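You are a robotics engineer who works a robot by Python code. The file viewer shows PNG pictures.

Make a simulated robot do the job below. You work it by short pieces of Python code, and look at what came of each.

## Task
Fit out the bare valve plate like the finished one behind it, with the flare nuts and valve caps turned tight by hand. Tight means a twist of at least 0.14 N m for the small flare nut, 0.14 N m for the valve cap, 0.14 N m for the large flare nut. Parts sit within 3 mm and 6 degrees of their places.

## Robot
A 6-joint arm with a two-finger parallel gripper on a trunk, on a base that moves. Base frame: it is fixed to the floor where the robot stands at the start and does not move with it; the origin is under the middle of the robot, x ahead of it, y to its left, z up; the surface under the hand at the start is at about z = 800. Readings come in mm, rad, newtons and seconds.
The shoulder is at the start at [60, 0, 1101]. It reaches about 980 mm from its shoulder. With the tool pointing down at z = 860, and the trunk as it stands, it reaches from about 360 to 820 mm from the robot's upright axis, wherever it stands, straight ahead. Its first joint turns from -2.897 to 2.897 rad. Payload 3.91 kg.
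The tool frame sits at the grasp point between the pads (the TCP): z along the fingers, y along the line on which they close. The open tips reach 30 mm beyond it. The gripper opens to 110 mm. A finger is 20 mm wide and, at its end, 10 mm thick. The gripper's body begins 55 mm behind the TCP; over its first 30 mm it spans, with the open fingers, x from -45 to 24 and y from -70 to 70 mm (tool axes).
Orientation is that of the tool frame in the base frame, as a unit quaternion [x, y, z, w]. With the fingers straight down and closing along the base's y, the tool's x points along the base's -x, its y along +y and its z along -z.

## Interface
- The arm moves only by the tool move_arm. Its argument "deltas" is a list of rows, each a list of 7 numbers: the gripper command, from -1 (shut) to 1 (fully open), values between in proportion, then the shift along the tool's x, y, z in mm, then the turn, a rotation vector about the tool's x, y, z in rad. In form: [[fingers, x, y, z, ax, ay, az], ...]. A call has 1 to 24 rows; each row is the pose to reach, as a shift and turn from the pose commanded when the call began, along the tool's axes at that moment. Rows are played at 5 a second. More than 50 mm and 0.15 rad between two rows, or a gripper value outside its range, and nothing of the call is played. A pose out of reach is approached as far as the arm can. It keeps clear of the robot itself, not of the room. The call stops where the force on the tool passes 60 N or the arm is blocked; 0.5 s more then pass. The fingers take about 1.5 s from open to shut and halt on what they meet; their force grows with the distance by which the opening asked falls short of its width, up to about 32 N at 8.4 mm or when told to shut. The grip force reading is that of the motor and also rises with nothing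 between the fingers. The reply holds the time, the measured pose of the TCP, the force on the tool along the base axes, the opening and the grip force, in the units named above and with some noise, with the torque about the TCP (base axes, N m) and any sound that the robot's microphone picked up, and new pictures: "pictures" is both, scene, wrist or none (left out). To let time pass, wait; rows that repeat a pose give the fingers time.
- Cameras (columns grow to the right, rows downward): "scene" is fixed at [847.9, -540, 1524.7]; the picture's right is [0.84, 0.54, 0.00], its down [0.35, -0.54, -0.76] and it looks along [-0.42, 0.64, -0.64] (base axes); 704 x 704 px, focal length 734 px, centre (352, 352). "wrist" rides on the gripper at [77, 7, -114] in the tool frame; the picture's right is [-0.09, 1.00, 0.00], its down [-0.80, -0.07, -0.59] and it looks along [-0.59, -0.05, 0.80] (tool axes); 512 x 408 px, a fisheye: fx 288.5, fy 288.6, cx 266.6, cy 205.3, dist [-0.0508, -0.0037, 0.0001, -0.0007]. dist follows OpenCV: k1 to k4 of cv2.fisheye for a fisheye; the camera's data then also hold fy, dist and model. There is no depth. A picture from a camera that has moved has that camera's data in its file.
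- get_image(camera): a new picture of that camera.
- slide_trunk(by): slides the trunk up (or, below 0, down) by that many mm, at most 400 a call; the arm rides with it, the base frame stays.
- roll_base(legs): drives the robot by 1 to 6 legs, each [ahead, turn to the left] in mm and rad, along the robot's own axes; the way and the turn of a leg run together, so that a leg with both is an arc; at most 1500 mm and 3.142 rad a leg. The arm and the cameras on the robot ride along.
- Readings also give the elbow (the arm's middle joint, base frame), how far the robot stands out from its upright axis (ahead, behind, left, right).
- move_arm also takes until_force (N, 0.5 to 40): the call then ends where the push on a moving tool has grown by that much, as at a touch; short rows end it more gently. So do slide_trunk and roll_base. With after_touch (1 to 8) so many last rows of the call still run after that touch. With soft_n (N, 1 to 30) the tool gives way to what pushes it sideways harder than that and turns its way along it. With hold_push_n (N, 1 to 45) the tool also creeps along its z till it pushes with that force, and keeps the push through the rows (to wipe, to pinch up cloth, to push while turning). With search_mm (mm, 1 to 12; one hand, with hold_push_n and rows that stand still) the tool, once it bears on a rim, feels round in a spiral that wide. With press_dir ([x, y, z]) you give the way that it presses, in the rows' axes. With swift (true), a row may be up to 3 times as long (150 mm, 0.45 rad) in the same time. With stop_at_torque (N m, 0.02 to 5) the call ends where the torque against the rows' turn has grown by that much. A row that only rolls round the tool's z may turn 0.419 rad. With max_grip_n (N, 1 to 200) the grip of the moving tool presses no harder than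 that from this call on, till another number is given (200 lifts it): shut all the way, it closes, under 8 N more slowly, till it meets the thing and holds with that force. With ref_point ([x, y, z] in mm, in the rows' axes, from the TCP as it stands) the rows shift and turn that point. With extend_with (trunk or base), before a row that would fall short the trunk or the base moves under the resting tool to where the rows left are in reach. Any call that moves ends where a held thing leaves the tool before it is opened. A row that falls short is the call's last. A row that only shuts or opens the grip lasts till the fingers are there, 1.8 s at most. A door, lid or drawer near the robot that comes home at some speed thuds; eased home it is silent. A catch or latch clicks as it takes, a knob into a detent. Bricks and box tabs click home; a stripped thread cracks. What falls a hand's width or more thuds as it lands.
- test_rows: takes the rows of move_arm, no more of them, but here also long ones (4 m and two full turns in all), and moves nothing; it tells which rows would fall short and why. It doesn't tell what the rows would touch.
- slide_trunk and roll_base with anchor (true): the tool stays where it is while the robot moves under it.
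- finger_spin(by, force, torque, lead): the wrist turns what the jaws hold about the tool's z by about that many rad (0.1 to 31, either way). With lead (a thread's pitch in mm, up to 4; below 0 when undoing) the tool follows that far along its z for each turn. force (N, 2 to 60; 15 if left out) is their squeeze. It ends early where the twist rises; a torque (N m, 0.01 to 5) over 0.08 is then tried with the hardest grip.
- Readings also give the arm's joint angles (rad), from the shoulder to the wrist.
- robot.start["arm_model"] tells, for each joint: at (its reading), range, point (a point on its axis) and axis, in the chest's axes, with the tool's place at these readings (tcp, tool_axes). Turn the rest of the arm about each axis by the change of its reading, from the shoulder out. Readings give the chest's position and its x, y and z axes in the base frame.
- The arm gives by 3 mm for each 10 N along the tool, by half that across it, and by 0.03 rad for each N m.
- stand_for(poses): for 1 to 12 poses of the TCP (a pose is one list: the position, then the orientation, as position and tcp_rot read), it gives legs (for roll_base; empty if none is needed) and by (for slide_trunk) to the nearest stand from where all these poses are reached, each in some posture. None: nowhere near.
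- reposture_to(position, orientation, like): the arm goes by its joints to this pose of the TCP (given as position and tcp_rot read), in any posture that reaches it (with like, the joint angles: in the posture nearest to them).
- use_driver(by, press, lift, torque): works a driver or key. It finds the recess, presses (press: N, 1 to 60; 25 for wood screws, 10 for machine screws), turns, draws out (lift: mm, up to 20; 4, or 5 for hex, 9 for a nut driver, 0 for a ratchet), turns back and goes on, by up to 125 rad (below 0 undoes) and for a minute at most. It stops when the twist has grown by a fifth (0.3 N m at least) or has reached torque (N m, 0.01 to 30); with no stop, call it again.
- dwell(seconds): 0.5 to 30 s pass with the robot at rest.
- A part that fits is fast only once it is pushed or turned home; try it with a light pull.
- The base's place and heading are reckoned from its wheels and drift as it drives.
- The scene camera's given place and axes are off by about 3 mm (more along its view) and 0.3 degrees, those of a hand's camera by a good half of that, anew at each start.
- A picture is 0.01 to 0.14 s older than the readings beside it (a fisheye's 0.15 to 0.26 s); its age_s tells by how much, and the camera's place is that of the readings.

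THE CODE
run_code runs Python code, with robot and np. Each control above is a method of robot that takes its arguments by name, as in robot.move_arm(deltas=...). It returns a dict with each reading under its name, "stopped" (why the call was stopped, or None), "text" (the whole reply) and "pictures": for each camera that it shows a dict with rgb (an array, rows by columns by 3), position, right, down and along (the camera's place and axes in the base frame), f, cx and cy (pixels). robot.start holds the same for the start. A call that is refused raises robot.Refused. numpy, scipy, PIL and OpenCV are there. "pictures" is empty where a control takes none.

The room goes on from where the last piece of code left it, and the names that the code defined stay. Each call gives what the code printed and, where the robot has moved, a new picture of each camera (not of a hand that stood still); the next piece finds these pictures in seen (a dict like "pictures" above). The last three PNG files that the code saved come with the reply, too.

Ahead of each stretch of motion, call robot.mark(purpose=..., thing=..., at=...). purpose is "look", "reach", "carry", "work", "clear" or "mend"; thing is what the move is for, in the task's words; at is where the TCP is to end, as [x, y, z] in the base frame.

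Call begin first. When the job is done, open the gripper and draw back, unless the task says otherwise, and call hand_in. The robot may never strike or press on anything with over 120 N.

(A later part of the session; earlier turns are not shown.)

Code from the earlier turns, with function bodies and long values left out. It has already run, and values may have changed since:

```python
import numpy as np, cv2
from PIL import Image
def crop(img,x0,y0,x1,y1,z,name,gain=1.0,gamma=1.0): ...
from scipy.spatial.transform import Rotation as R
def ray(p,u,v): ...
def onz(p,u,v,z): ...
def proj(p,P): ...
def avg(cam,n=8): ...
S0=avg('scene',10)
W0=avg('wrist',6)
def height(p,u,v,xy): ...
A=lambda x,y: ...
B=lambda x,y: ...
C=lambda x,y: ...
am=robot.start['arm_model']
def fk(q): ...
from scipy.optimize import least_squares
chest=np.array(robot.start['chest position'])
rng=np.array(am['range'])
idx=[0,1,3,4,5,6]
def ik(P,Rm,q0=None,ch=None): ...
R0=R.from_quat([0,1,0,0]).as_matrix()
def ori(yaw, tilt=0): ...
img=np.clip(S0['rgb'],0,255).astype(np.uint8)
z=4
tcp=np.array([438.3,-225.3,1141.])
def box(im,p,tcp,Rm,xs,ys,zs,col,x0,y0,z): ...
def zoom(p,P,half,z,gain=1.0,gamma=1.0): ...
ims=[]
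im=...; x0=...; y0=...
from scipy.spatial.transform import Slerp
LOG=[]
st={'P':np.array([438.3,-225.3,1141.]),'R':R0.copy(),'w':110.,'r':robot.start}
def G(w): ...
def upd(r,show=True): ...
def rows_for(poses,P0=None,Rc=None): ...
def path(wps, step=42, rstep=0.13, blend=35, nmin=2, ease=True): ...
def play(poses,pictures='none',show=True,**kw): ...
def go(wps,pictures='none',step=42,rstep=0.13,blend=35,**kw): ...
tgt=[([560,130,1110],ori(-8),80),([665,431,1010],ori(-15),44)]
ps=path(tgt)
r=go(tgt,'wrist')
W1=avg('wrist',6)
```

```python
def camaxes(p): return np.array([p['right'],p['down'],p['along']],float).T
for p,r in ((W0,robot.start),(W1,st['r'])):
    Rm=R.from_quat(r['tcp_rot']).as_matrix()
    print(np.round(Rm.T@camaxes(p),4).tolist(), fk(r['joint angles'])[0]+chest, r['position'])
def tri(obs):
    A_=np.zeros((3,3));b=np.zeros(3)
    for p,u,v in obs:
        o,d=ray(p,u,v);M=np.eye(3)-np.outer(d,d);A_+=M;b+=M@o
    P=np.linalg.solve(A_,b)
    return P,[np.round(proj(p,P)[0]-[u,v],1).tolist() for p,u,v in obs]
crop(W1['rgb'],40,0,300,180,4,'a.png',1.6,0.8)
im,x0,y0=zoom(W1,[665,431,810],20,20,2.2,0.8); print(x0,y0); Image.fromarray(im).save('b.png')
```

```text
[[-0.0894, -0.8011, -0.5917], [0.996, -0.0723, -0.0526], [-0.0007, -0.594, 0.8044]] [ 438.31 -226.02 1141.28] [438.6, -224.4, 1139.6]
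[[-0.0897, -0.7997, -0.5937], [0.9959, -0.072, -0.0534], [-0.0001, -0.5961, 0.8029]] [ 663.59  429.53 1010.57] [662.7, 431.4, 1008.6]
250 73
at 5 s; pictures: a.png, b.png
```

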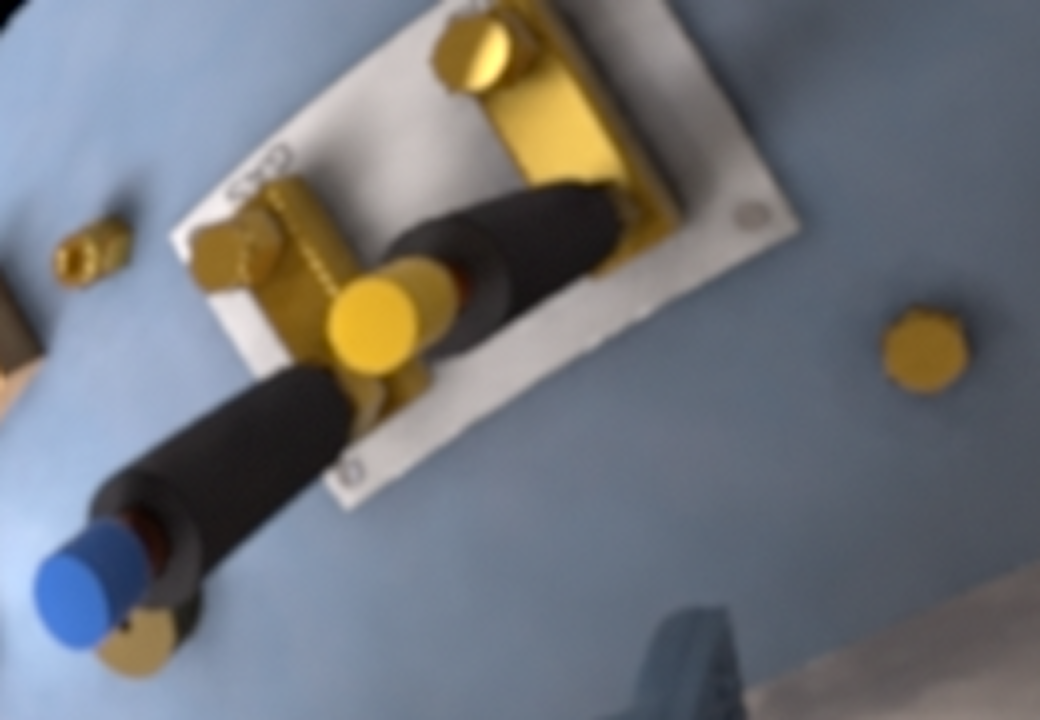

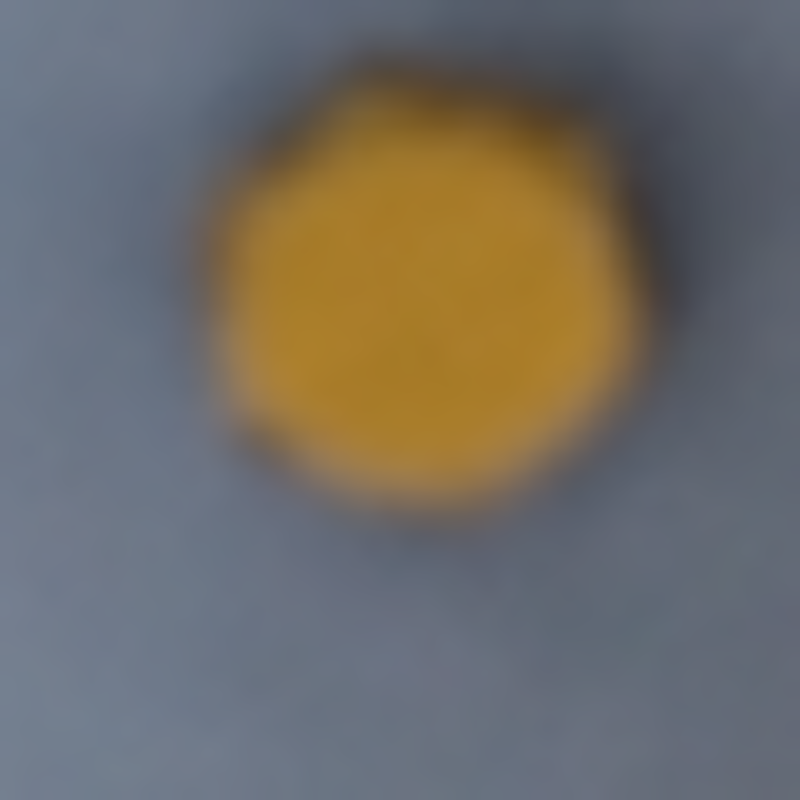

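```python
D=lambda x,y:(40+(x+.5)/4-.5,(y+.5)/4-.5)
E=lambda x,y,x0,y0,z:(x0+(x+.5)/z-.5,y0+(y+.5)/z-.5)
print('yellow',tri([(S0,*B(761,76)),(W1,*D(373,325))]))
print('blue',tri([(S0,*B(640,296)),(W1,*D(70,600))]))
print('capB',tri([(S0,*E(260,175,573,310,16)),(W1,*E(425,315,250,73,20))]))
print('c3',tri([(S0,*B(822,622)),(W1,*D(802,226))]))
print('s3',tri([(S0,*B(769,631)),(W1,*D(752,215))]))
print('c2',tri([(S0,*B(610,1078)),(W1,*D(348,511))]))
print('c1',tri([(S0,*B(72,905)),(W1,*D(167,238))]))
print('liq cap',tri([(S0,*B(423,460)),(W1,*D(473,55))]))
print('gas cap',tri([(S0,*B(293,682)),(W1,*D(220,258))]))
print(onz(W1,*E(425,315,250,73,20),818))
for q in ((375,65),(590,125),(675,310),(245,440),(205,220)): 
    d=onz(W1,*E(*q,250,73,20),808)-onz(W1,*E(430,285,250,73,20),808); print(d,np.degrees(np.arctan2(d[1],d[0])))
for p,r in ((W0,robot.start),(W1,st['r'])):
    P,Rm,_=fk(r['joint angles']); print(Rm.T@(p['position']-P-chest),np.round(Rm.T@camaxes(p),4).tolist())
```

```text
yellow (array([589.65, 371.28, 963.65]), [[-1.4, -0.4], [2.0, 2.3]])
blue (array([599.75, 282.83, 963.71]), [[-1.5, -0.5], [1.7, 1.7]])
capB (array([659.97, 434.65, 815.5 ]), [[-0.7, -0.0], [0.6, 0.7]])
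c3 (array([615.78, 415.91, 803.48]), [[-1.3, -0.2], [1.1, 1.4]])
s3 (array([607.31, 404.61, 804.74]), [[-1.2, -0.2], [1.0, 1.3]])
c2 (array([635.62, 246.96, 803.13]), [[-0.9, -0.2], [0.6, 0.7]])
c1 (array([518.22, 233.37, 805.34]), [[-1.0, -0.6], [0.8, 0.8]])
liq cap (array([534.11, 365.57, 847.92]), [[-0.8, -0.4], [0.8, 1.0]])
gas cap (array([544.18, 276.72, 848.33]), [[-0.9, -0.5], [0.8, 0.9]])
[658.38 434.5  818.  ]
[-13.18   1.57   0.  ] 173.18861412068298
[-5.95 11.43  0.  ] 117.48769161036826
[ 5.88 12.26  0.  ] 64.38519788703309
[  5.14 -12.78   0.  ] -68.1035237223281
[ -7.86 -10.29   0.  ] -127.37597080815976
[  77.03    7.28 -115.37] [[-0.0894, -0.8015, -0.5912], [0.996, -0.0725, -0.0524], [-0.0009, -0.5934, 0.8048]]
[  77.09    5.79 -113.44] [[-0.0895, -0.8003, -0.5929], [0.9959, -0.0724, -0.0527], [-0.0008, -0.5952, 0.8036]]
at 5 s; pictures: none, as the robot has not moved
```

```python
r=go([([659,434.5,960],ori(-7),44),([659,434.5,865],ori(-7),40)],'wrist')
W2=avg('wrist',6); print(W2['position'], st['R'].T@(W2['position']-st['P']))
P,Rm,_=fk(r['joint angles']); print(P+chest,Rm.T@(W2['position']-P-chest))
im,x0,y0=zoom(W2,[659,434.5,812],40,12,2.2,0.8); print(x0,y0); Image.fromarray(im).save('b.png')
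```

```text
t 6.5 stop None P [662.9, 434.4, 865.4] q [0.061, 0.998, -0.001, 0.001] F [-0.2, -0.4, 0.2] T [-0.01, 0.03, -0.02] w 41.1 0.0 J [-0.625, 1.244, 0.0, 0.766, 0.0, 1.131, 0.747]
[586.4 448.8 980.9] [  77.44    4.76 -115.67]
[662.59 433.35 866.59] [  77.45    6.12 -114.34]
229 101
at 7 s; pictures: scene, wrist, b.png
```

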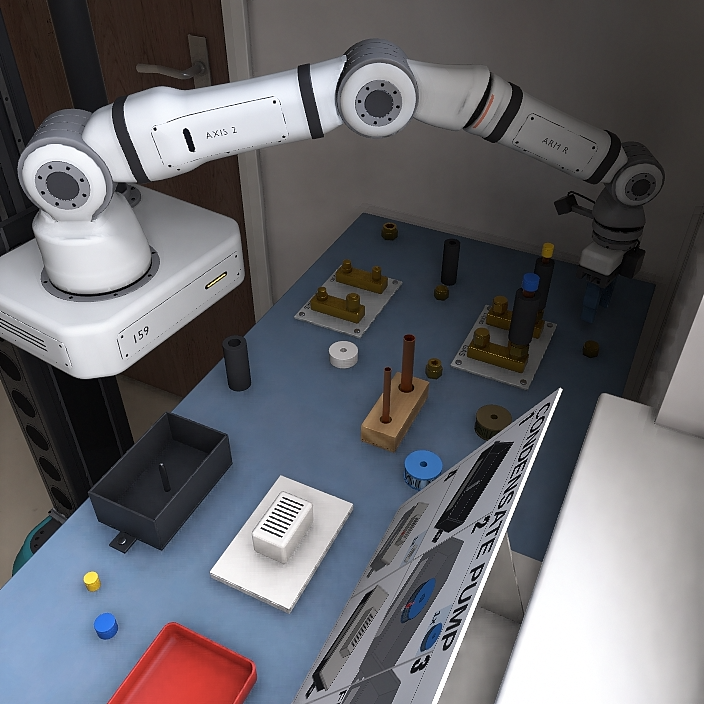

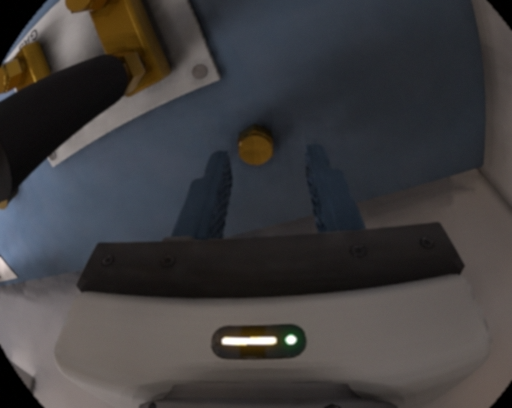

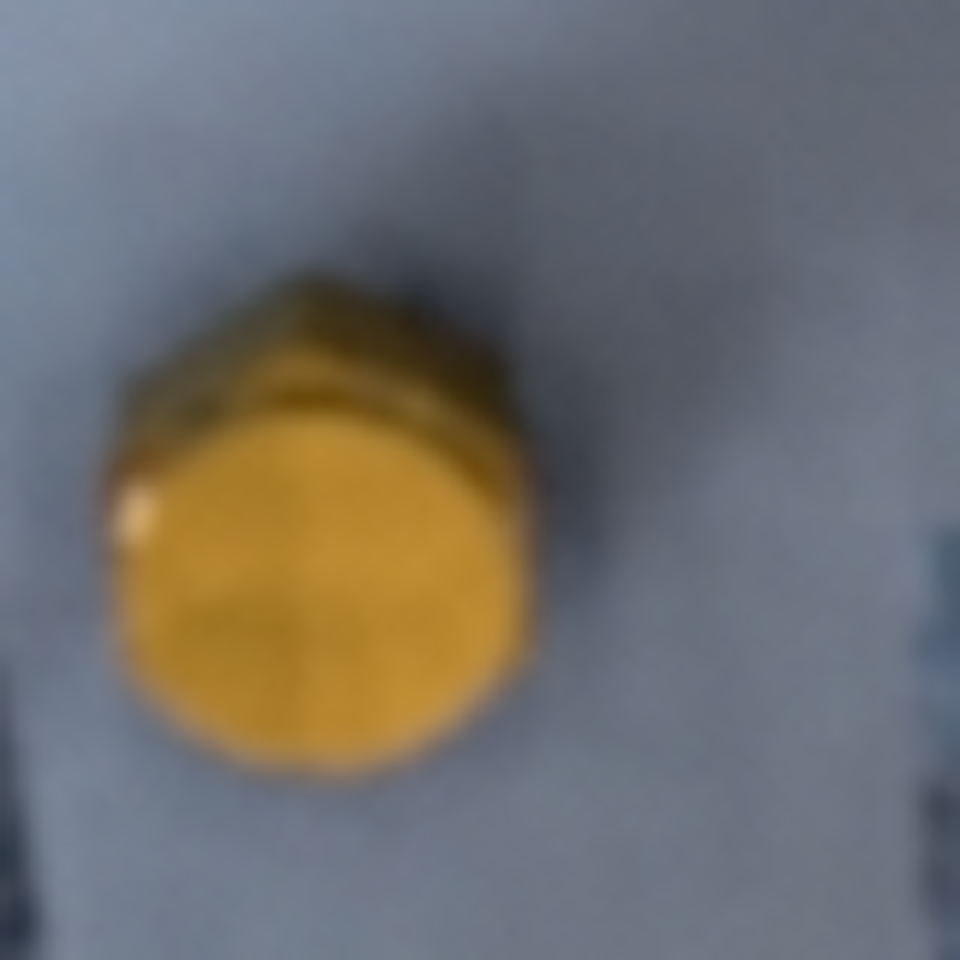

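```python
S1=avg('scene',6)
a,_,_=zoom(S0,[660,431,820],60,5,2.2,0.8); b,_,_=zoom(S1,[660,431,820],60,5,2.2,0.8)
Image.fromarray(np.hstack([a,b])).save('a.png')
r=robot.get_image(camera='wrist'); p=r['pictures']['wrist']; print(p['position'],p['age_s'],np.abs(p['rgb']-W2['rgb']).mean())
def ov(p,pts,x0,y0,x1,y1,z,gain=1.6,gamma=.8):
    a=cv2.resize(p['rgb'][y0:y1,x0:x1].astype(np.float32)/255,None,fx=z,fy=z,interpolation=cv2.INTER_CUBIC)
    im=np.ascontiguousarray((np.clip(a*gain,0,1)**gamma*255).astype(np.uint8))
    if len(pts):
      for u,v in (proj(p,pts)-[x0,y0]+.5)*z-.5: cv2.circle(im,(int(round(u*8)),int(round(v*8))),12,(255,0,0),-1,cv2.LINE_AA,3)
    return im
Image.fromarray(ov(W2,[[615.8,415.9,803.5],[607.3,404.6,804.7],[635.6,247,803],[659,434.5,817]],30,0,350,240,3)).save('b.png')
```

```text
[586.4 448.8 980.9] 0.219 4.7975435
at 7 s; pictures: a.png, b.png
```

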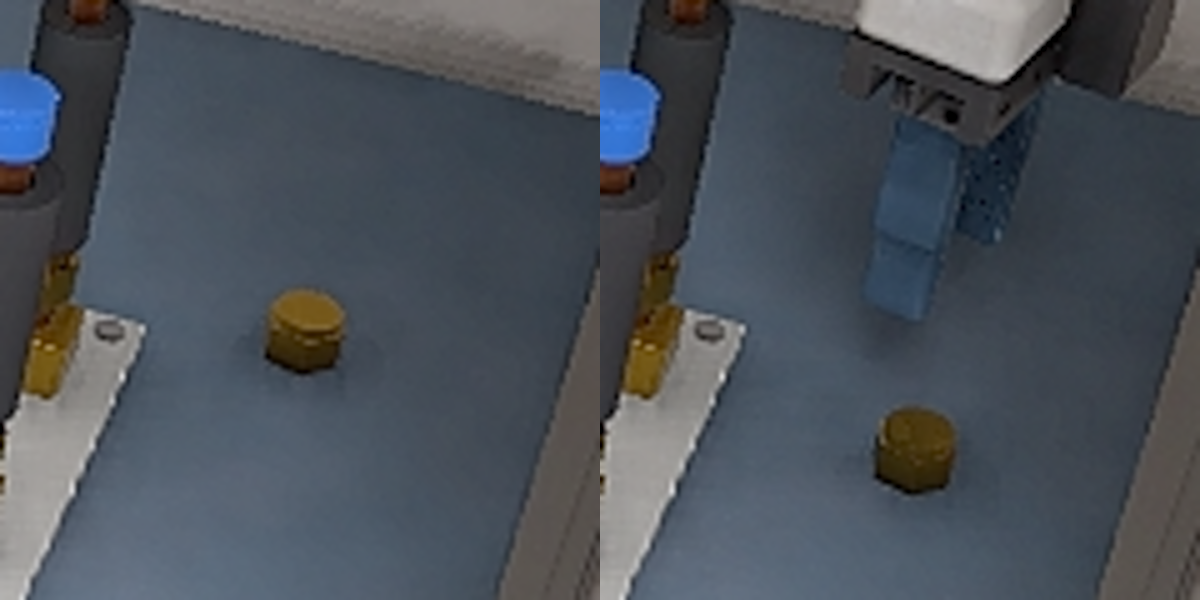

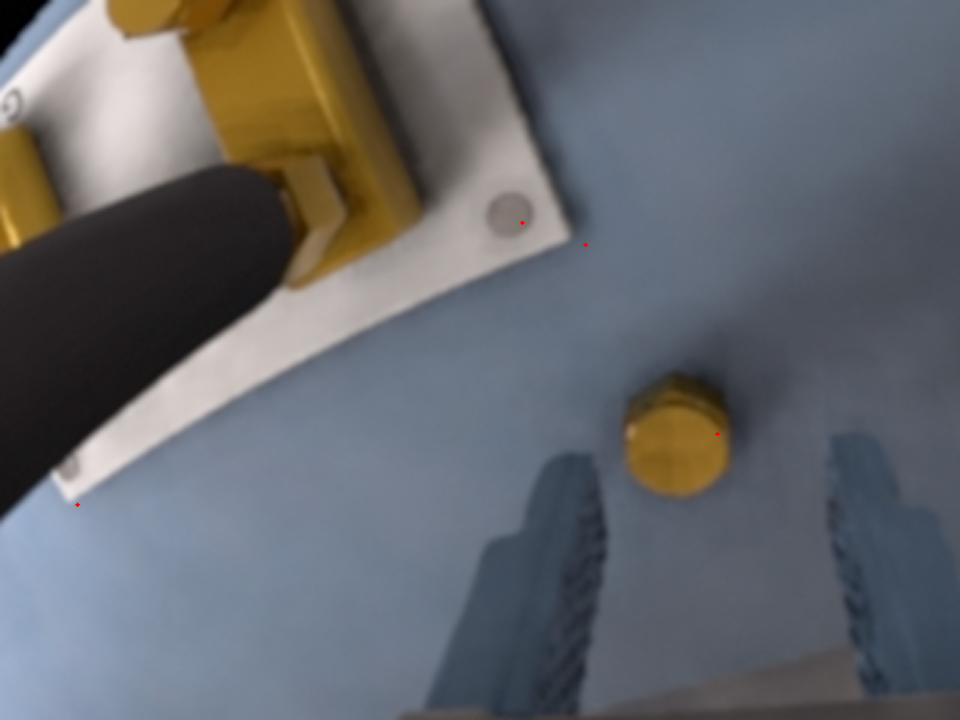

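```python
r=upd(robot.dwell(seconds=0.5)); print(r['text'])
W2=avg('wrist',6); S1=avg('scene',6)
print(W2['position'])
a,x0,y0=zoom(S1,[660,431,820],60,8,2.2,0.8); print(x0,y0)
Image.fromarray(a).save('a.png')
Image.fromarray(ov(W2,[[615.8,415.9,803.5],[607.3,404.6,804.7],[635.6,247,803],[659,434.5,817]],30,0,350,260,3)).save('b.png')
```

```text
t 7.1 stop None P [662.8, 434.4, 865.6] q [0.061, 0.998, -0.001, 0.001] F [0.6, 0.2, 0.8] T [-0.02, -0.01, 0.0] w 41.1 0.0 J [-0.625, 1.244, 0.0, 0.766, 0.0, 1.131, 0.747]
time_s: 7.1
position: [662.8, 434.4, 865.6]
tcp_rot: [0.061, 0.998, -0.001, 0.001]
wrist_force: [0.6, 0.2, 0.8]
mean force: [-0.43, 0.07, 0.13]
ft_torque: [-0.02, -0.01, 0.0]
grip_width: 41.1
grip_force: 0.0
joint angles: [-0.625, 1.244, 0.0, 0.766, 0.0, 1.131, 0.747]
elbow: [375.5, 228.2, 1192.2]
trunk travel left (down, up): [-526.0, 84.0]
robot x, y, heading: [0.1, -2.9, -0.004]
stands out: [717.0, 260.0, 493.0, 263.0]
chest position: [1.2, -0.7, 1101.9]
chest axes: [[1.0, 0.0, -0.0002], [0.0, 1.0, -0.0001], [0.0002, 0.0001, 1.0]]
[586.4 448.9 981. ]
528 259
at 7 s; pictures: scene, wrist, a.png, b.png
```

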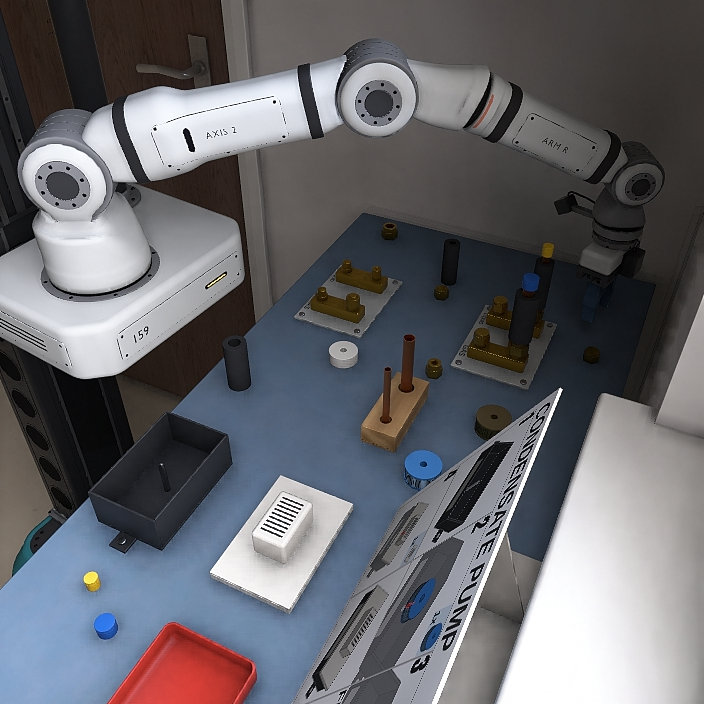

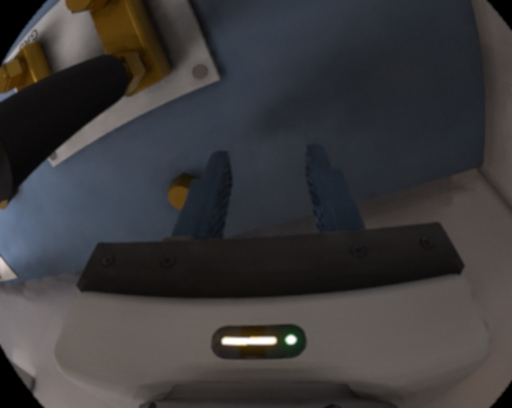

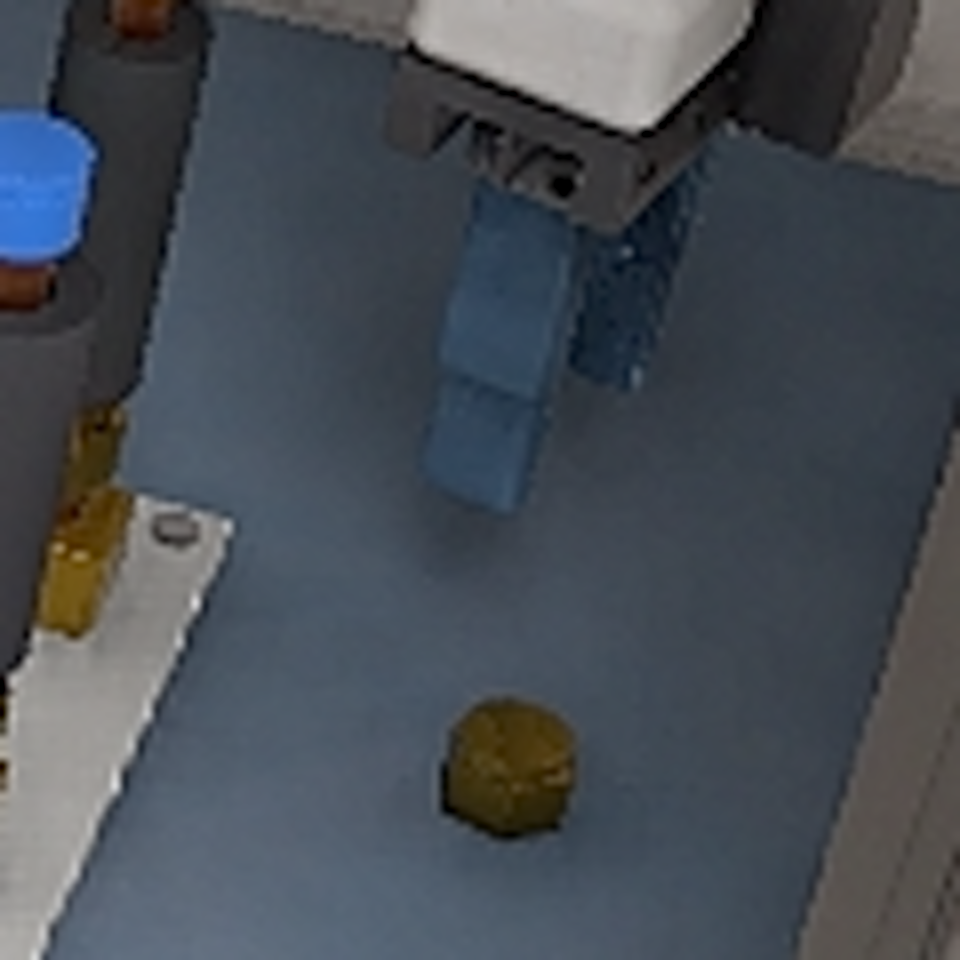

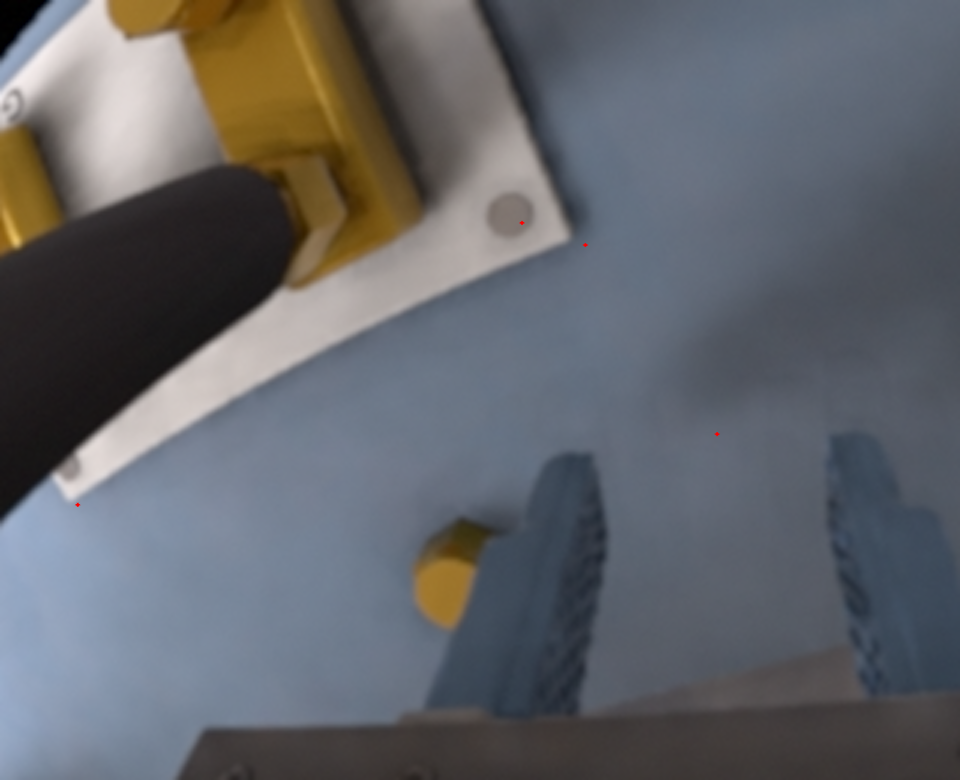

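```python
F3=lambda x,y:(30+(x+.5)/3-.5,(y+.5)/3-.5)
print('s3',tri([(W1,*D(752,215)),(W2,*F3(510,215))]))
print('c3',tri([(W1,*D(802,226)),(W2,*F3(572,238))]))
print('c2',tri([(W1,*D(348,511)),(W2,*F3(71,502))]))
print('cap scene',onz(S1,*E(514,738,528,259,8),818),'old',onz(S0,*E(260,175,573,310,16),818))
print('cap wrist',onz(W2,*F3(452,593),818),'vertex',onz(W2,*F3(463,519),800))
for q in ((484,168),(400,197),(270,229),(30,280)): print('edge',onz(W2,*q,800))
print('yellow',onz(W1,*D(373,325),963),'blue',onz(W1,*D(70,600),963))
```

```text
s3 (array([604.56, 405.22, 813.26]), [[-0.4, -0.3], [0.7, 0.6]])
c3 (array([612.68, 416.08, 813.07]), [[-0.6, -0.2], [1.0, 0.5]])
c2 (array([633.6 , 248.56, 806.25]), [[-0.2, -0.2], [0.2, 0.3]])
cap scene [690.51 361.92 818.  ] old [661.58 431.82 818.  ]
cap wrist [684.39 364.98 818.  ] vertex [674.72 366.97 800.  ]
edge [716.94 624.26 800.  ]
edge [731.75 531.28 800.  ]
edge [741.64 418.55 800.  ]
edge [783.11  22.87 800.  ]
yellow [587.63 370.39 963.  ] blue [597.74 281.31 963.  ]
at 7 s; pictures: none, as the robot has not moved
```

```python
Image.fromarray(ov(W1,[],352,0,512,260,4,2.2)).save('a.png')
Image.fromarray(ov(W2,[],352,0,512,260,4,2.2)).save('b.png')
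Image.fromarray(ov(S0,[],524,100,704,420,3,2.5)).save('c.png')
```

```text
at 7 s; pictures: a.png, b.png, c.png
```

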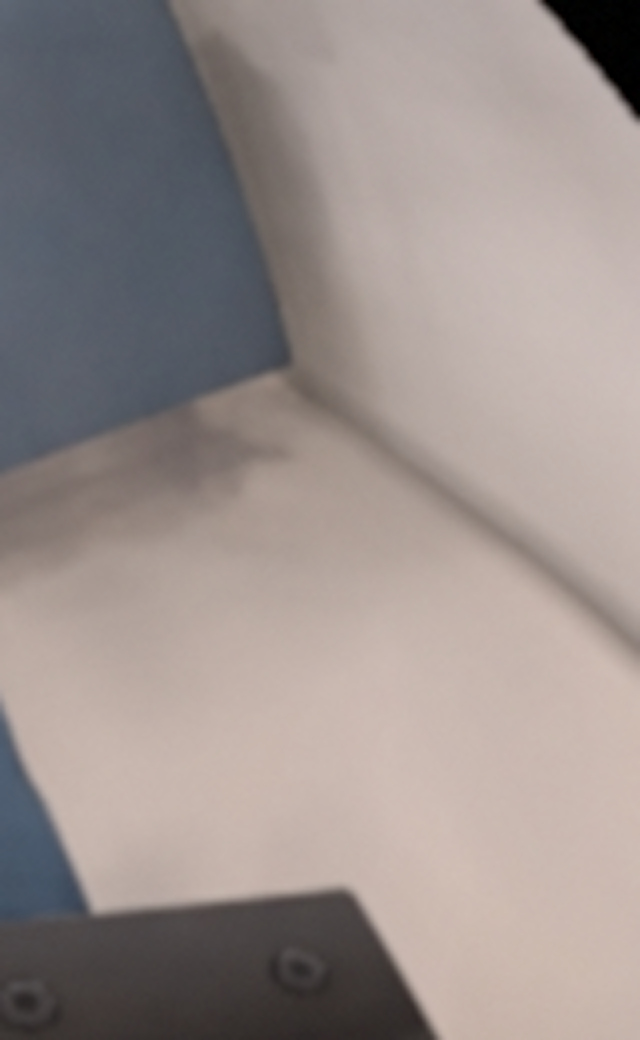

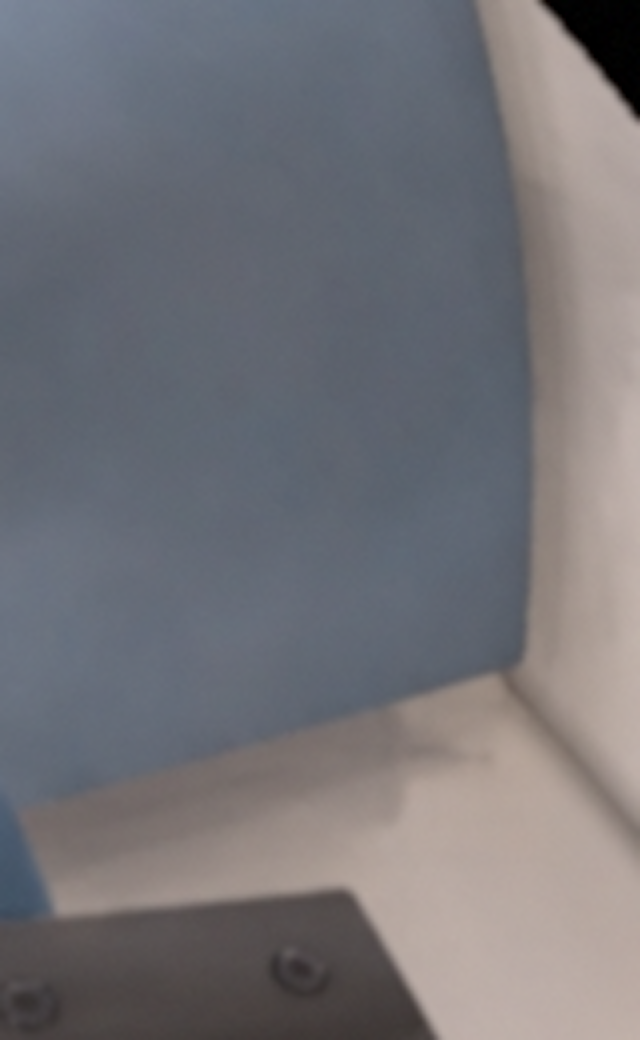

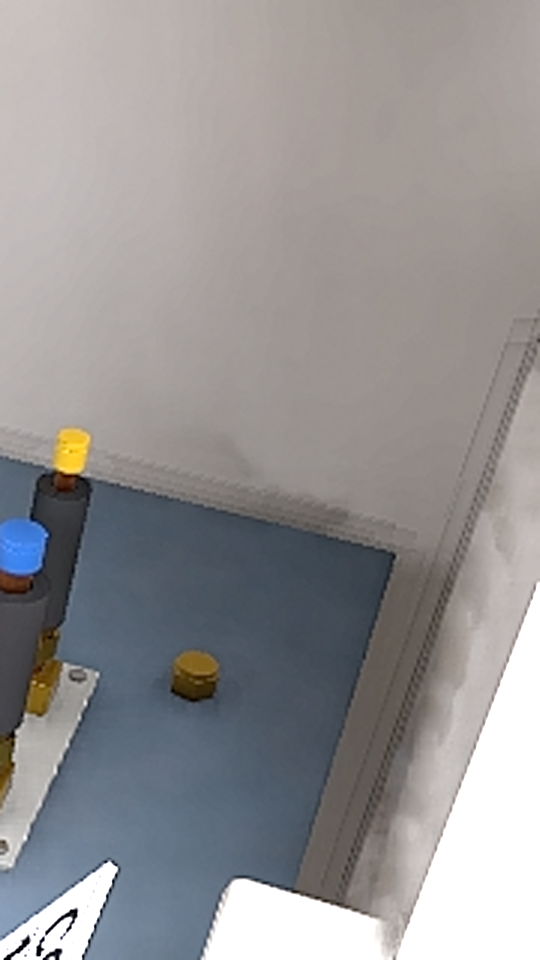

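```python
def azi(p,u,v):
    o,d=ray(p,u,v); return o[:2],d[:2]/np.linalg.norm(d[:2])
L=[azi(W1,*E(640,660,352,0,4)),azi(W1,*E(400,450,352,0,4)),azi(W2,*E(640,845,352,0,4)),azi(W2,*E(510,680,352,0,4)),azi(S0,*E(535,345,524,100,3)),azi(S0,*E(340,905,524,100,3))]
for l in L: print(l,np.degrees(np.arctan2(l[1][1],l[1][0])))
for i in (0,2):
    o1,d1=L[i];o2,d2=L[4]; t=np.linalg.solve(np.array([d1,-d2]).T,o2-o1); print(o1+t[0]*d1)
```

```text
(array([591. , 455.3]), array([0.63, 0.78])) 50.927775139385645
(array([591. , 455.3]), array([0.62, 0.79])) 51.944971722542384
(array([586.4, 448.9]), array([0.63, 0.78])) 51.28357480354772
(array([586.4, 448.9]), array([0.61, 0.79])) 52.09708242058913
(array([ 847.9, -540. ]), array([-0.08,  1.  ])) 94.69552129450794
(array([ 847.9, -540. ]), array([-0.08,  1.  ])) 94.71424274307243
[750.06 651.21]
[749.92 652.89]
at 7 s; pictures: none, as the robot has not moved
```

```python
robot.mark(purpose='reach',thing='valve cap',at=[686,364,832])
r=go([([685,364,862],ori(-60),38)],'wrist',rstep=0.12)
W3=avg('wrist',6); print(W3['position'], st['R'].T@(W3['position']-st['P']))
P,Rm,_=fk(r['joint angles']); print(P+chest,Rm.T@(W3['position']-P-chest))
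im,x0,y0=zoom(W3,[686,364,812],40,12,2.2,0.8); print(x0,y0); Image.fromarray(im).save('b.png')
```

```text
t 9.6 stop None P [682.8, 364.9, 861.8] q [0.501, 0.865, 0.002, 0.001] F [-0.4, 0.2, -0.2] T [0.03, 0.02, 0.02] w 38.3 0.0 J [-0.531, 1.168, 0.0, 0.937, -0.002, 1.031, 1.58]
[651.1 434.  977.8] [  75.74    7.41 -115.95]
[683.23 364.37 863.28] [  76.18    7.59 -114.6 ]
229 108
at 10 s; pictures: scene, wrist, b.png
```

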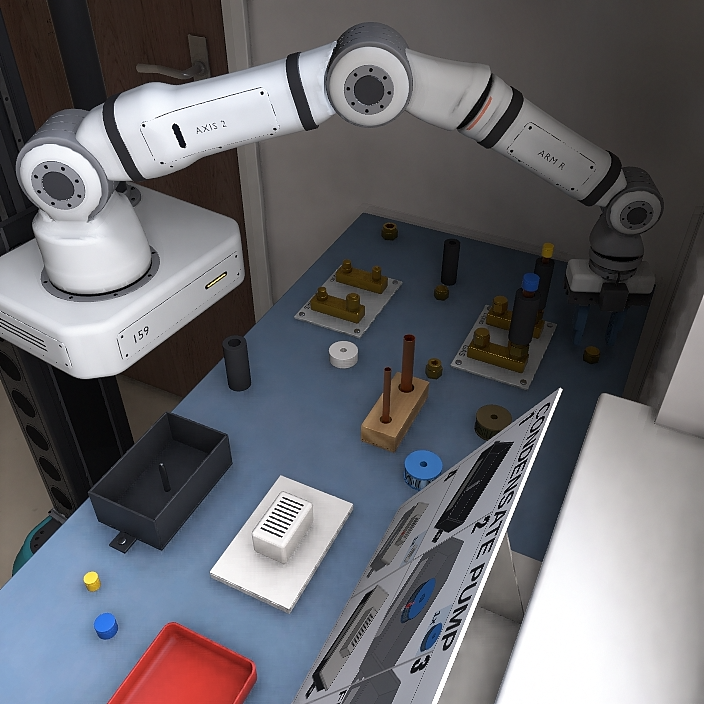

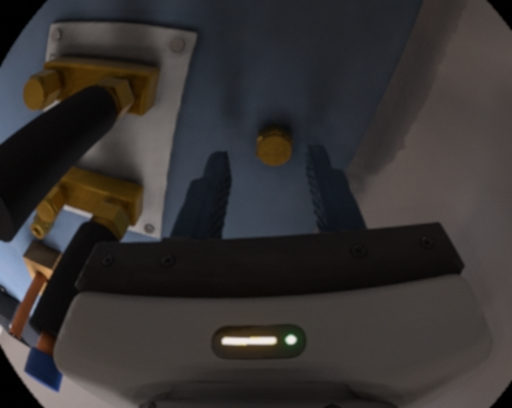

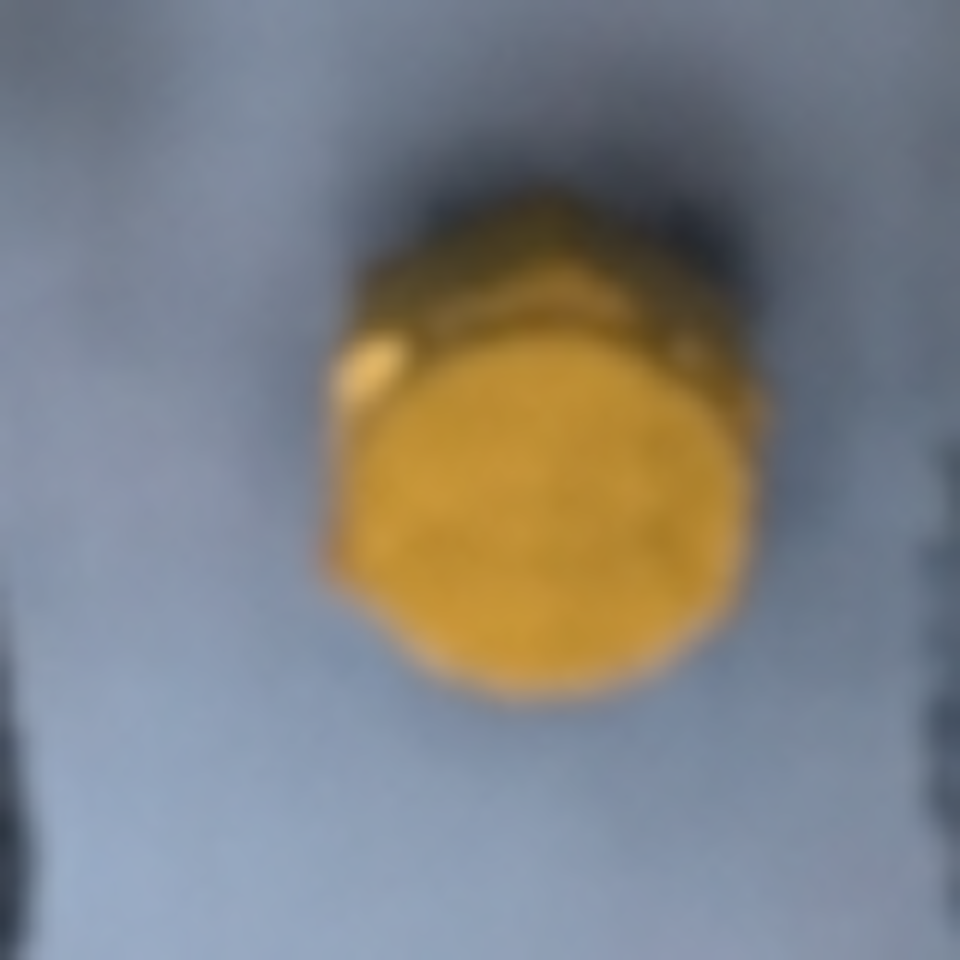

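```python
Rtc=np.array([[-0.0895,-0.8008,-0.5922],[0.996,-0.0724,-0.0527],[-0.0007,-0.5944,0.8041]]); U,_,Vt=np.linalg.svd(Rtc); Rtc=U@Vt
Ctc=np.array([76.9,6.8,-114.4])
def toolcam(p,C=None):
    q=dict(p); q['position']=Ctc if C is None else C; q['right'],q['down'],q['along']=Rtc.T; return q
def campose(p):
    M=camaxes(p);U,_,Vt=np.linalg.svd(M);Rm=U@Vt@Rtc.T; return np.array(p['position'])-Rm@Ctc,Rm
w=38.3
pts=[(x,s*(w/2+t),30) for x in (10,-10) for s in (1,-1) for t in (0,10)]+[(10,s*w/2,z) for s in (1,-1) for z in (20,10,0,-10)]
Image.fromarray(ov(toolcam(W3),pts,180,120,370,250,6,2.5)).save('a.png')
print(campose(W3))
for z in (816,818,820): print(onz(W3,*E(548,517,229,108,12),z), onz(W3,*E(550,185,229,108,12),z-18))
Image.fromarray(ov(W3,[],20,0,220,250,4,2)).save('b.png')
```

```text
(array([684.2 , 364.09, 863.5 ]), array([[-0.5 ,  0.87,  0.01],
       [ 0.87,  0.5 ,  0.  ],
       [-0.  ,  0.01, -1.  ]]))
[688.9  365.78 816.  ] [684.38 376.78 798.  ]
[688.44 366.63 818.  ] [684.01 377.41 800.  ]
[687.97 367.47 820.  ] [683.64 378.05 802.  ]
at 10 s; pictures: a.png, b.png
```

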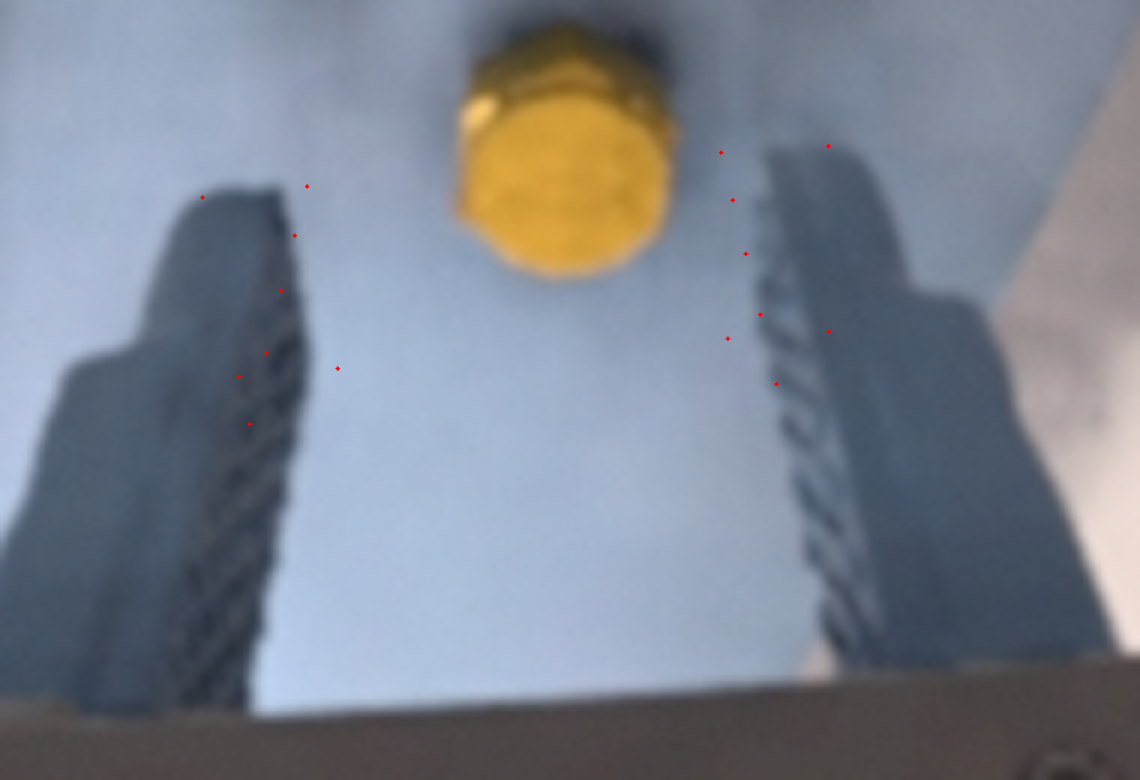

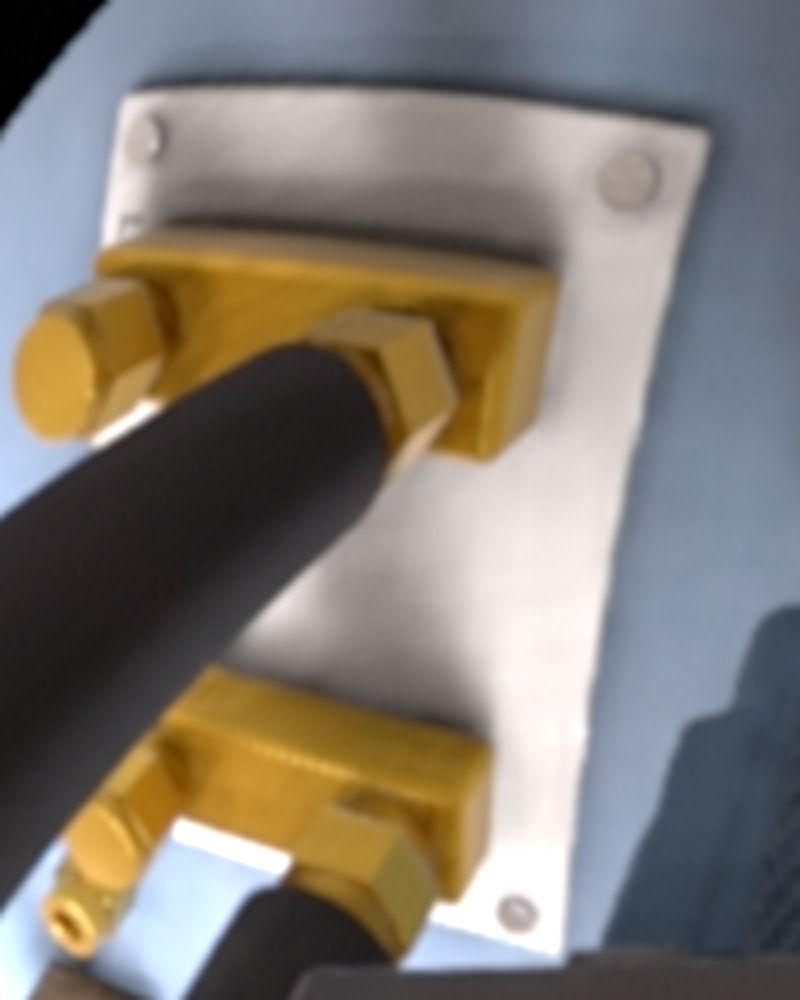

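```python
H=lambda x,y:E(x,y,20,0,4)
print('s3',tri([(W3,*H(628,180)),(W2,*F3(510,215))]),tri([(W3,*H(628,180)),(W1,*D(752,215))]))
print('c3',tri([(W3,*H(712,129)),(W2,*F3(572,238))]),tri([(W3,*H(712,129)),(W1,*D(802,226))]))
print('c2',tri([(W3,*H(561,957)),(W2,*F3(71,502))]),tri([(W3,*H(561,957)),(W1,*D(348,511))]))
print('liq cap',tri([(W3,*H(53,377)),(W1,*D(473,55))]))
print('s3',tri([(W3,*H(628,180)),(S0,*B(769,631))]),tri([(W2,*F3(510,215)),(S0,*B(769,631))]))
print('cap',tri([(W3,*E(548,517,229,108,12)),(S1,*E(514,738,528,259,8))]))
for p in (W1,W2,W3): print(campose(p)[0])
```

```text
s3 (array([605.6 , 402.57, 800.84]), [[-0.8, 1.1], [1.4, -0.1]]) (array([605.62, 403.31, 799.89]), [[0.0, -0.1], [-0.0, 0.0]])
c3 (array([614.72, 413.95, 798.78]), [[-1.2, 1.5], [1.9, -0.1]]) (array([614.38, 414.59, 795.47]), [[-0.1, 0.3], [0.2, -0.1]])
c2 (array([635.88, 237.27, 796.42]), [[-0.0, 0.1], [0.1, -0.0]]) (array([635.46, 245.95, 803.36]), [[-0.8, -1.2], [-0.1, 1.0]])
liq cap (array([533.12, 365.49, 849.85]), [[0.0, -0.6], [-0.3, 0.2]])
s3 (array([608.27, 404.36, 805.56]), [[1.8, 0.4], [-0.6, -0.4]]) (array([607.21, 403.49, 805.42]), [[1.9, 3.0], [-1.5, -0.2]])
cap (array([689.5 , 365.48, 815.08]), [[0.6, 0.1], [-0.2, -0.0]])
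[ 663.24  428.58 1009.68]
[661.82 432.75 866.55]
[684.2  364.09 863.5 ]
at 10 s; pictures: none, as the robot has not moved
```

```python
Ctc=np.array([76.9,6.0,-114.4])
def here():
    p=robot.get_image(camera='wrist')['pictures']['wrist']; st['P'],st['R']=campose(p); return st['P'].copy(),st['R'].copy()
def upd(r,show=True):
    st['r']=r; here()
    LOG.append(dict({k:v for k,v in r.items() if k!='pictures'},Pc=st['P'].copy(),Rc=st['R'].copy()))
    if show:
        z=st['R'][:,2]; x=-st['R'][:,0]
        print('t',r['time_s'],'stop',r['stopped'],'Pc',st['P'],'dP',st['P']-r['position'],'z',np.round(z*1000),'yaw %.1f'%np.degrees(np.arctan2(-st['R'][0,1],st['R'][1,1])),'F',r.get('mean force',r['wrist_force']),'T',r['ft_torque'],'w',r['grip_width'],r['grip_force'],'J',r['joint angles'])
    return r
def go(wps,pictures='none',step=42,rstep=0.13,blend=35,hold=1,**kw):
    ps=path(wps,step,rstep,blend); ps+=[ps[-1]]*hold
    P0,Rc=st['P'].copy(),st['R'].copy()
    while len(ps)>24:
        r=robot.move_arm(deltas=rows_for(ps[:20],P0,Rc),pictures='none',**kw); P0,Rc,st['w']=ps[19]; ps=ps[20:]
        if r['stopped']: print('STOP',r['text']); return upd(r)
    r=robot.move_arm(deltas=rows_for(ps,P0,Rc),pictures=pictures,**kw); st['w']=ps[-1][2]; return upd(r)
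here(); print(st['P'])
r=go([([688.8,365.6,850],ori(-64),38),([688.8,365.6,833.5],ori(-65),38)],step=12,blend=6)
W4=avg('wrist',6)
im,x0,y0=zoom(W4,[689,365.6,812],50,10,2.5,0.8); print(x0,y0); Image.fromarray(im).save('b.png')
```

```text
[684.89 364.49 863.5 ]
t 11.0 stop None Pc [689.16 364.57 832.61] dP [ 1.26 -0.93  0.81] z [   -8.     4. -1000.] yaw -64.7 F [-0.7, 0.3, 0.1] T [-0.02, 0.02, 0.0] w 38.3 0.0 J [-0.525, 1.236, 0.0, 0.881, 0.007, 1.026, 1.655]
219 120
at 11 s; pictures: scene, wrist, b.png
```

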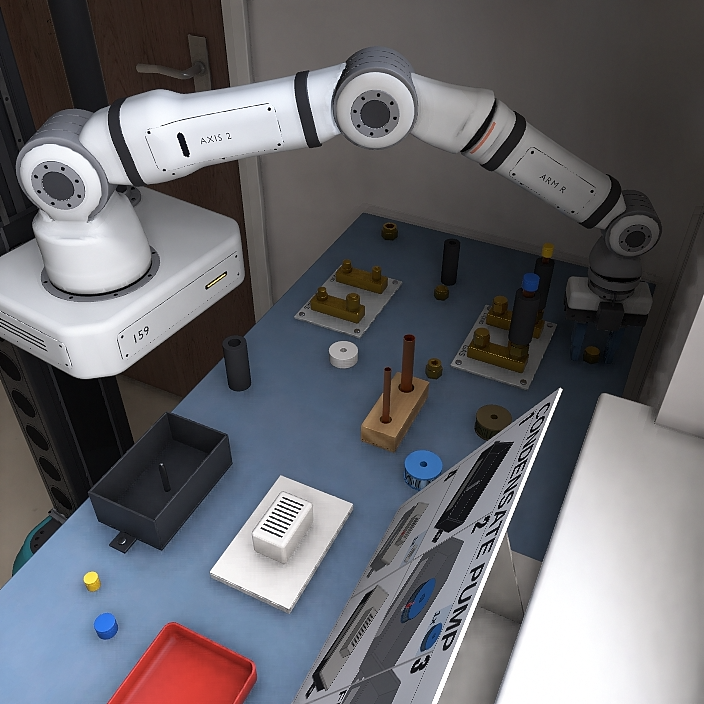

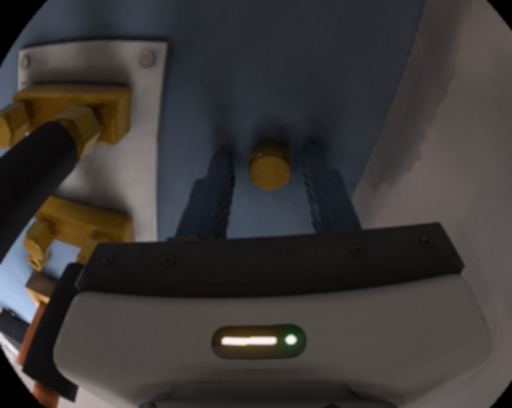

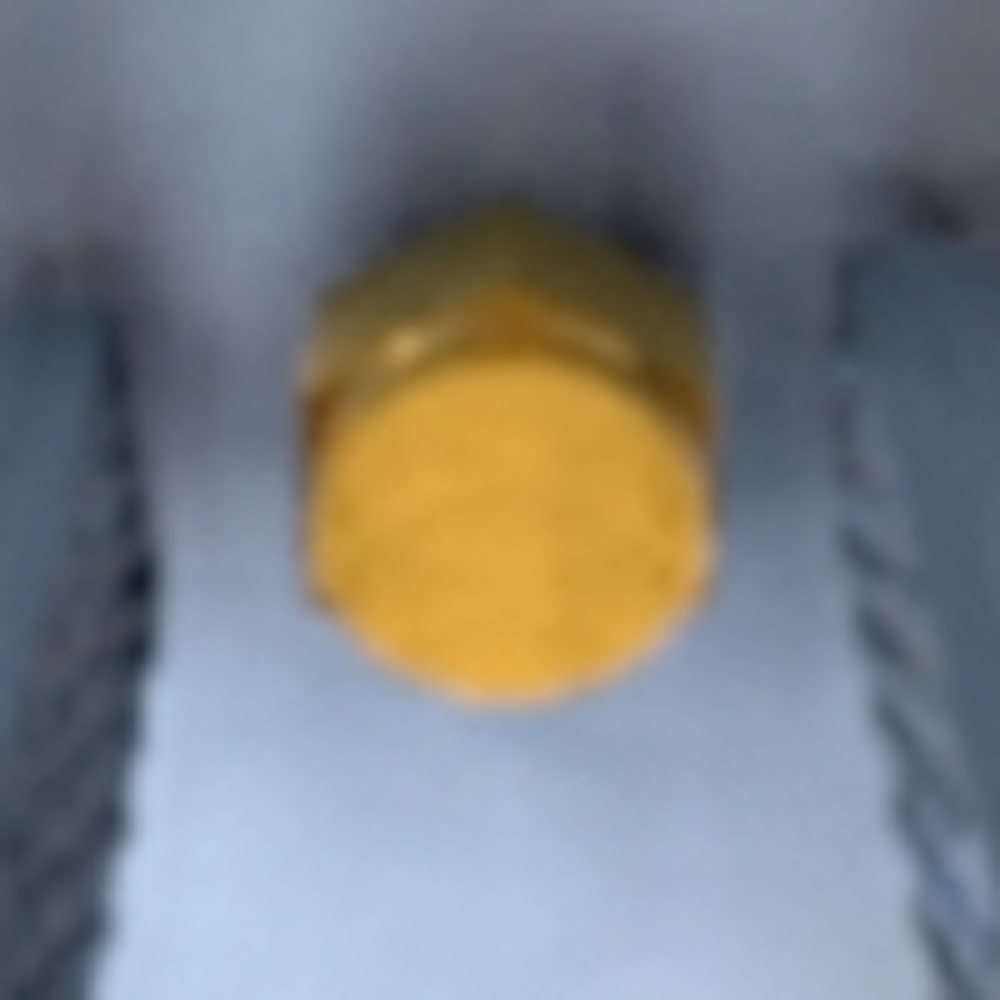

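```python
print(tri([(W3,*E(548,517,229,108,12)),(W4,*E(511,533,219,120,10))]))
for z in (815,817,819):
    c=onz(W4,*E(511,533,219,120,10),z); print(c, st['R'].T@(c-st['P']), 'dia',np.linalg.norm(onz(W4,*E(315,533,219,120,10),z)-onz(W4,*E(707,533,219,120,10),z)),'vertex',onz(W4,*E(513,190,219,120,10),800))
def grip(w,**kw):
    r=robot.move_arm(deltas=[[G(w),0,0,0,0,0,0]],pictures='none',**kw); st['w']=w; return upd(r)
```

```text
(array([690.1 , 363.79, 811.37]), [[0.1, 0.1], [-0.2, -0.1]])
[689.48 365.67 815.  ] [ 0.74  0.85 17.61] dia 20.724610829323268 vertex [684.95 378.28 800.  ]
[689.07 366.73 817.  ] [ 1.89  0.93 15.62] dia 20.411786514918425 vertex [684.95 378.28 800.  ]
[688.66 367.8  819.  ] [ 3.04  1.01 13.62] dia 20.09896220051346 vertex [684.95 378.28 800.  ]
at 11 s; pictures: none, as the robot has not moved
```

```python
r=robot.move_arm(deltas=[[G(0),1.0,0,0,0,0,0],[G(0),1.0,0,0,0,0,0]],pictures='none'); st['w']=0; upd(r)
r=grip(0); print(r['text'])
```

```text
t 11.9 stop None Pc [687.71 366.07 832.14] dP [ 1.21 -0.83  1.54] z [   -6.     3. -1000.] yaw -64.8 F [0.4, -0.2, 0.2] T [-0.01, -0.02, 0.02] w 21.1 31.9 J [-0.527, 1.237, 0.0, 0.878, 0.007, 1.028, 1.656]
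t 12.2 stop None Pc [687.72 366.08 832.14] dP [ 1.22 -0.82  1.54] z [   -6.     3. -1000.] yaw -64.8 F [0.03, -0.15, 0.09] T [0.0, 0.01, -0.01] w 21.0 31.8 J [-0.527, 1.237, 0.0, 0.878, 0.007, 1.028, 1.656]
time_s: 12.2
position: [686.5, 366.9, 830.6]
tcp_rot: [0.536, 0.844, 0.0, -0.004]
wrist_force: [0.8, 0.1, -0.1]
mean force: [0.03, -0.15, 0.09]
ft_torque: [0.0, 0.01, -0.01]
grip_width: 21.0
grip_force: 31.8
joint angles: [-0.527, 1.237, 0.0, 0.878, 0.007, 1.028, 1.656]
elbow: [397.0, 197.7, 1195.4]
joints allow a turn about the tool's z of: [1.222, -4.538]
trunk travel left (down, up): [-526.0, 84.0]
robot x, y, heading: [0.1, -2.9, -0.004]
stands out: [748.0, 260.0, 465.0, 263.0]
chest position: [1.1, -0.7, 1101.9]
chest axes: [[1.0, 0.0, -0.0002], [0.0, 1.0, -0.0001], [0.0002, 0.0001, 1.0]]
at 12 s; pictures: scene, wrist
```

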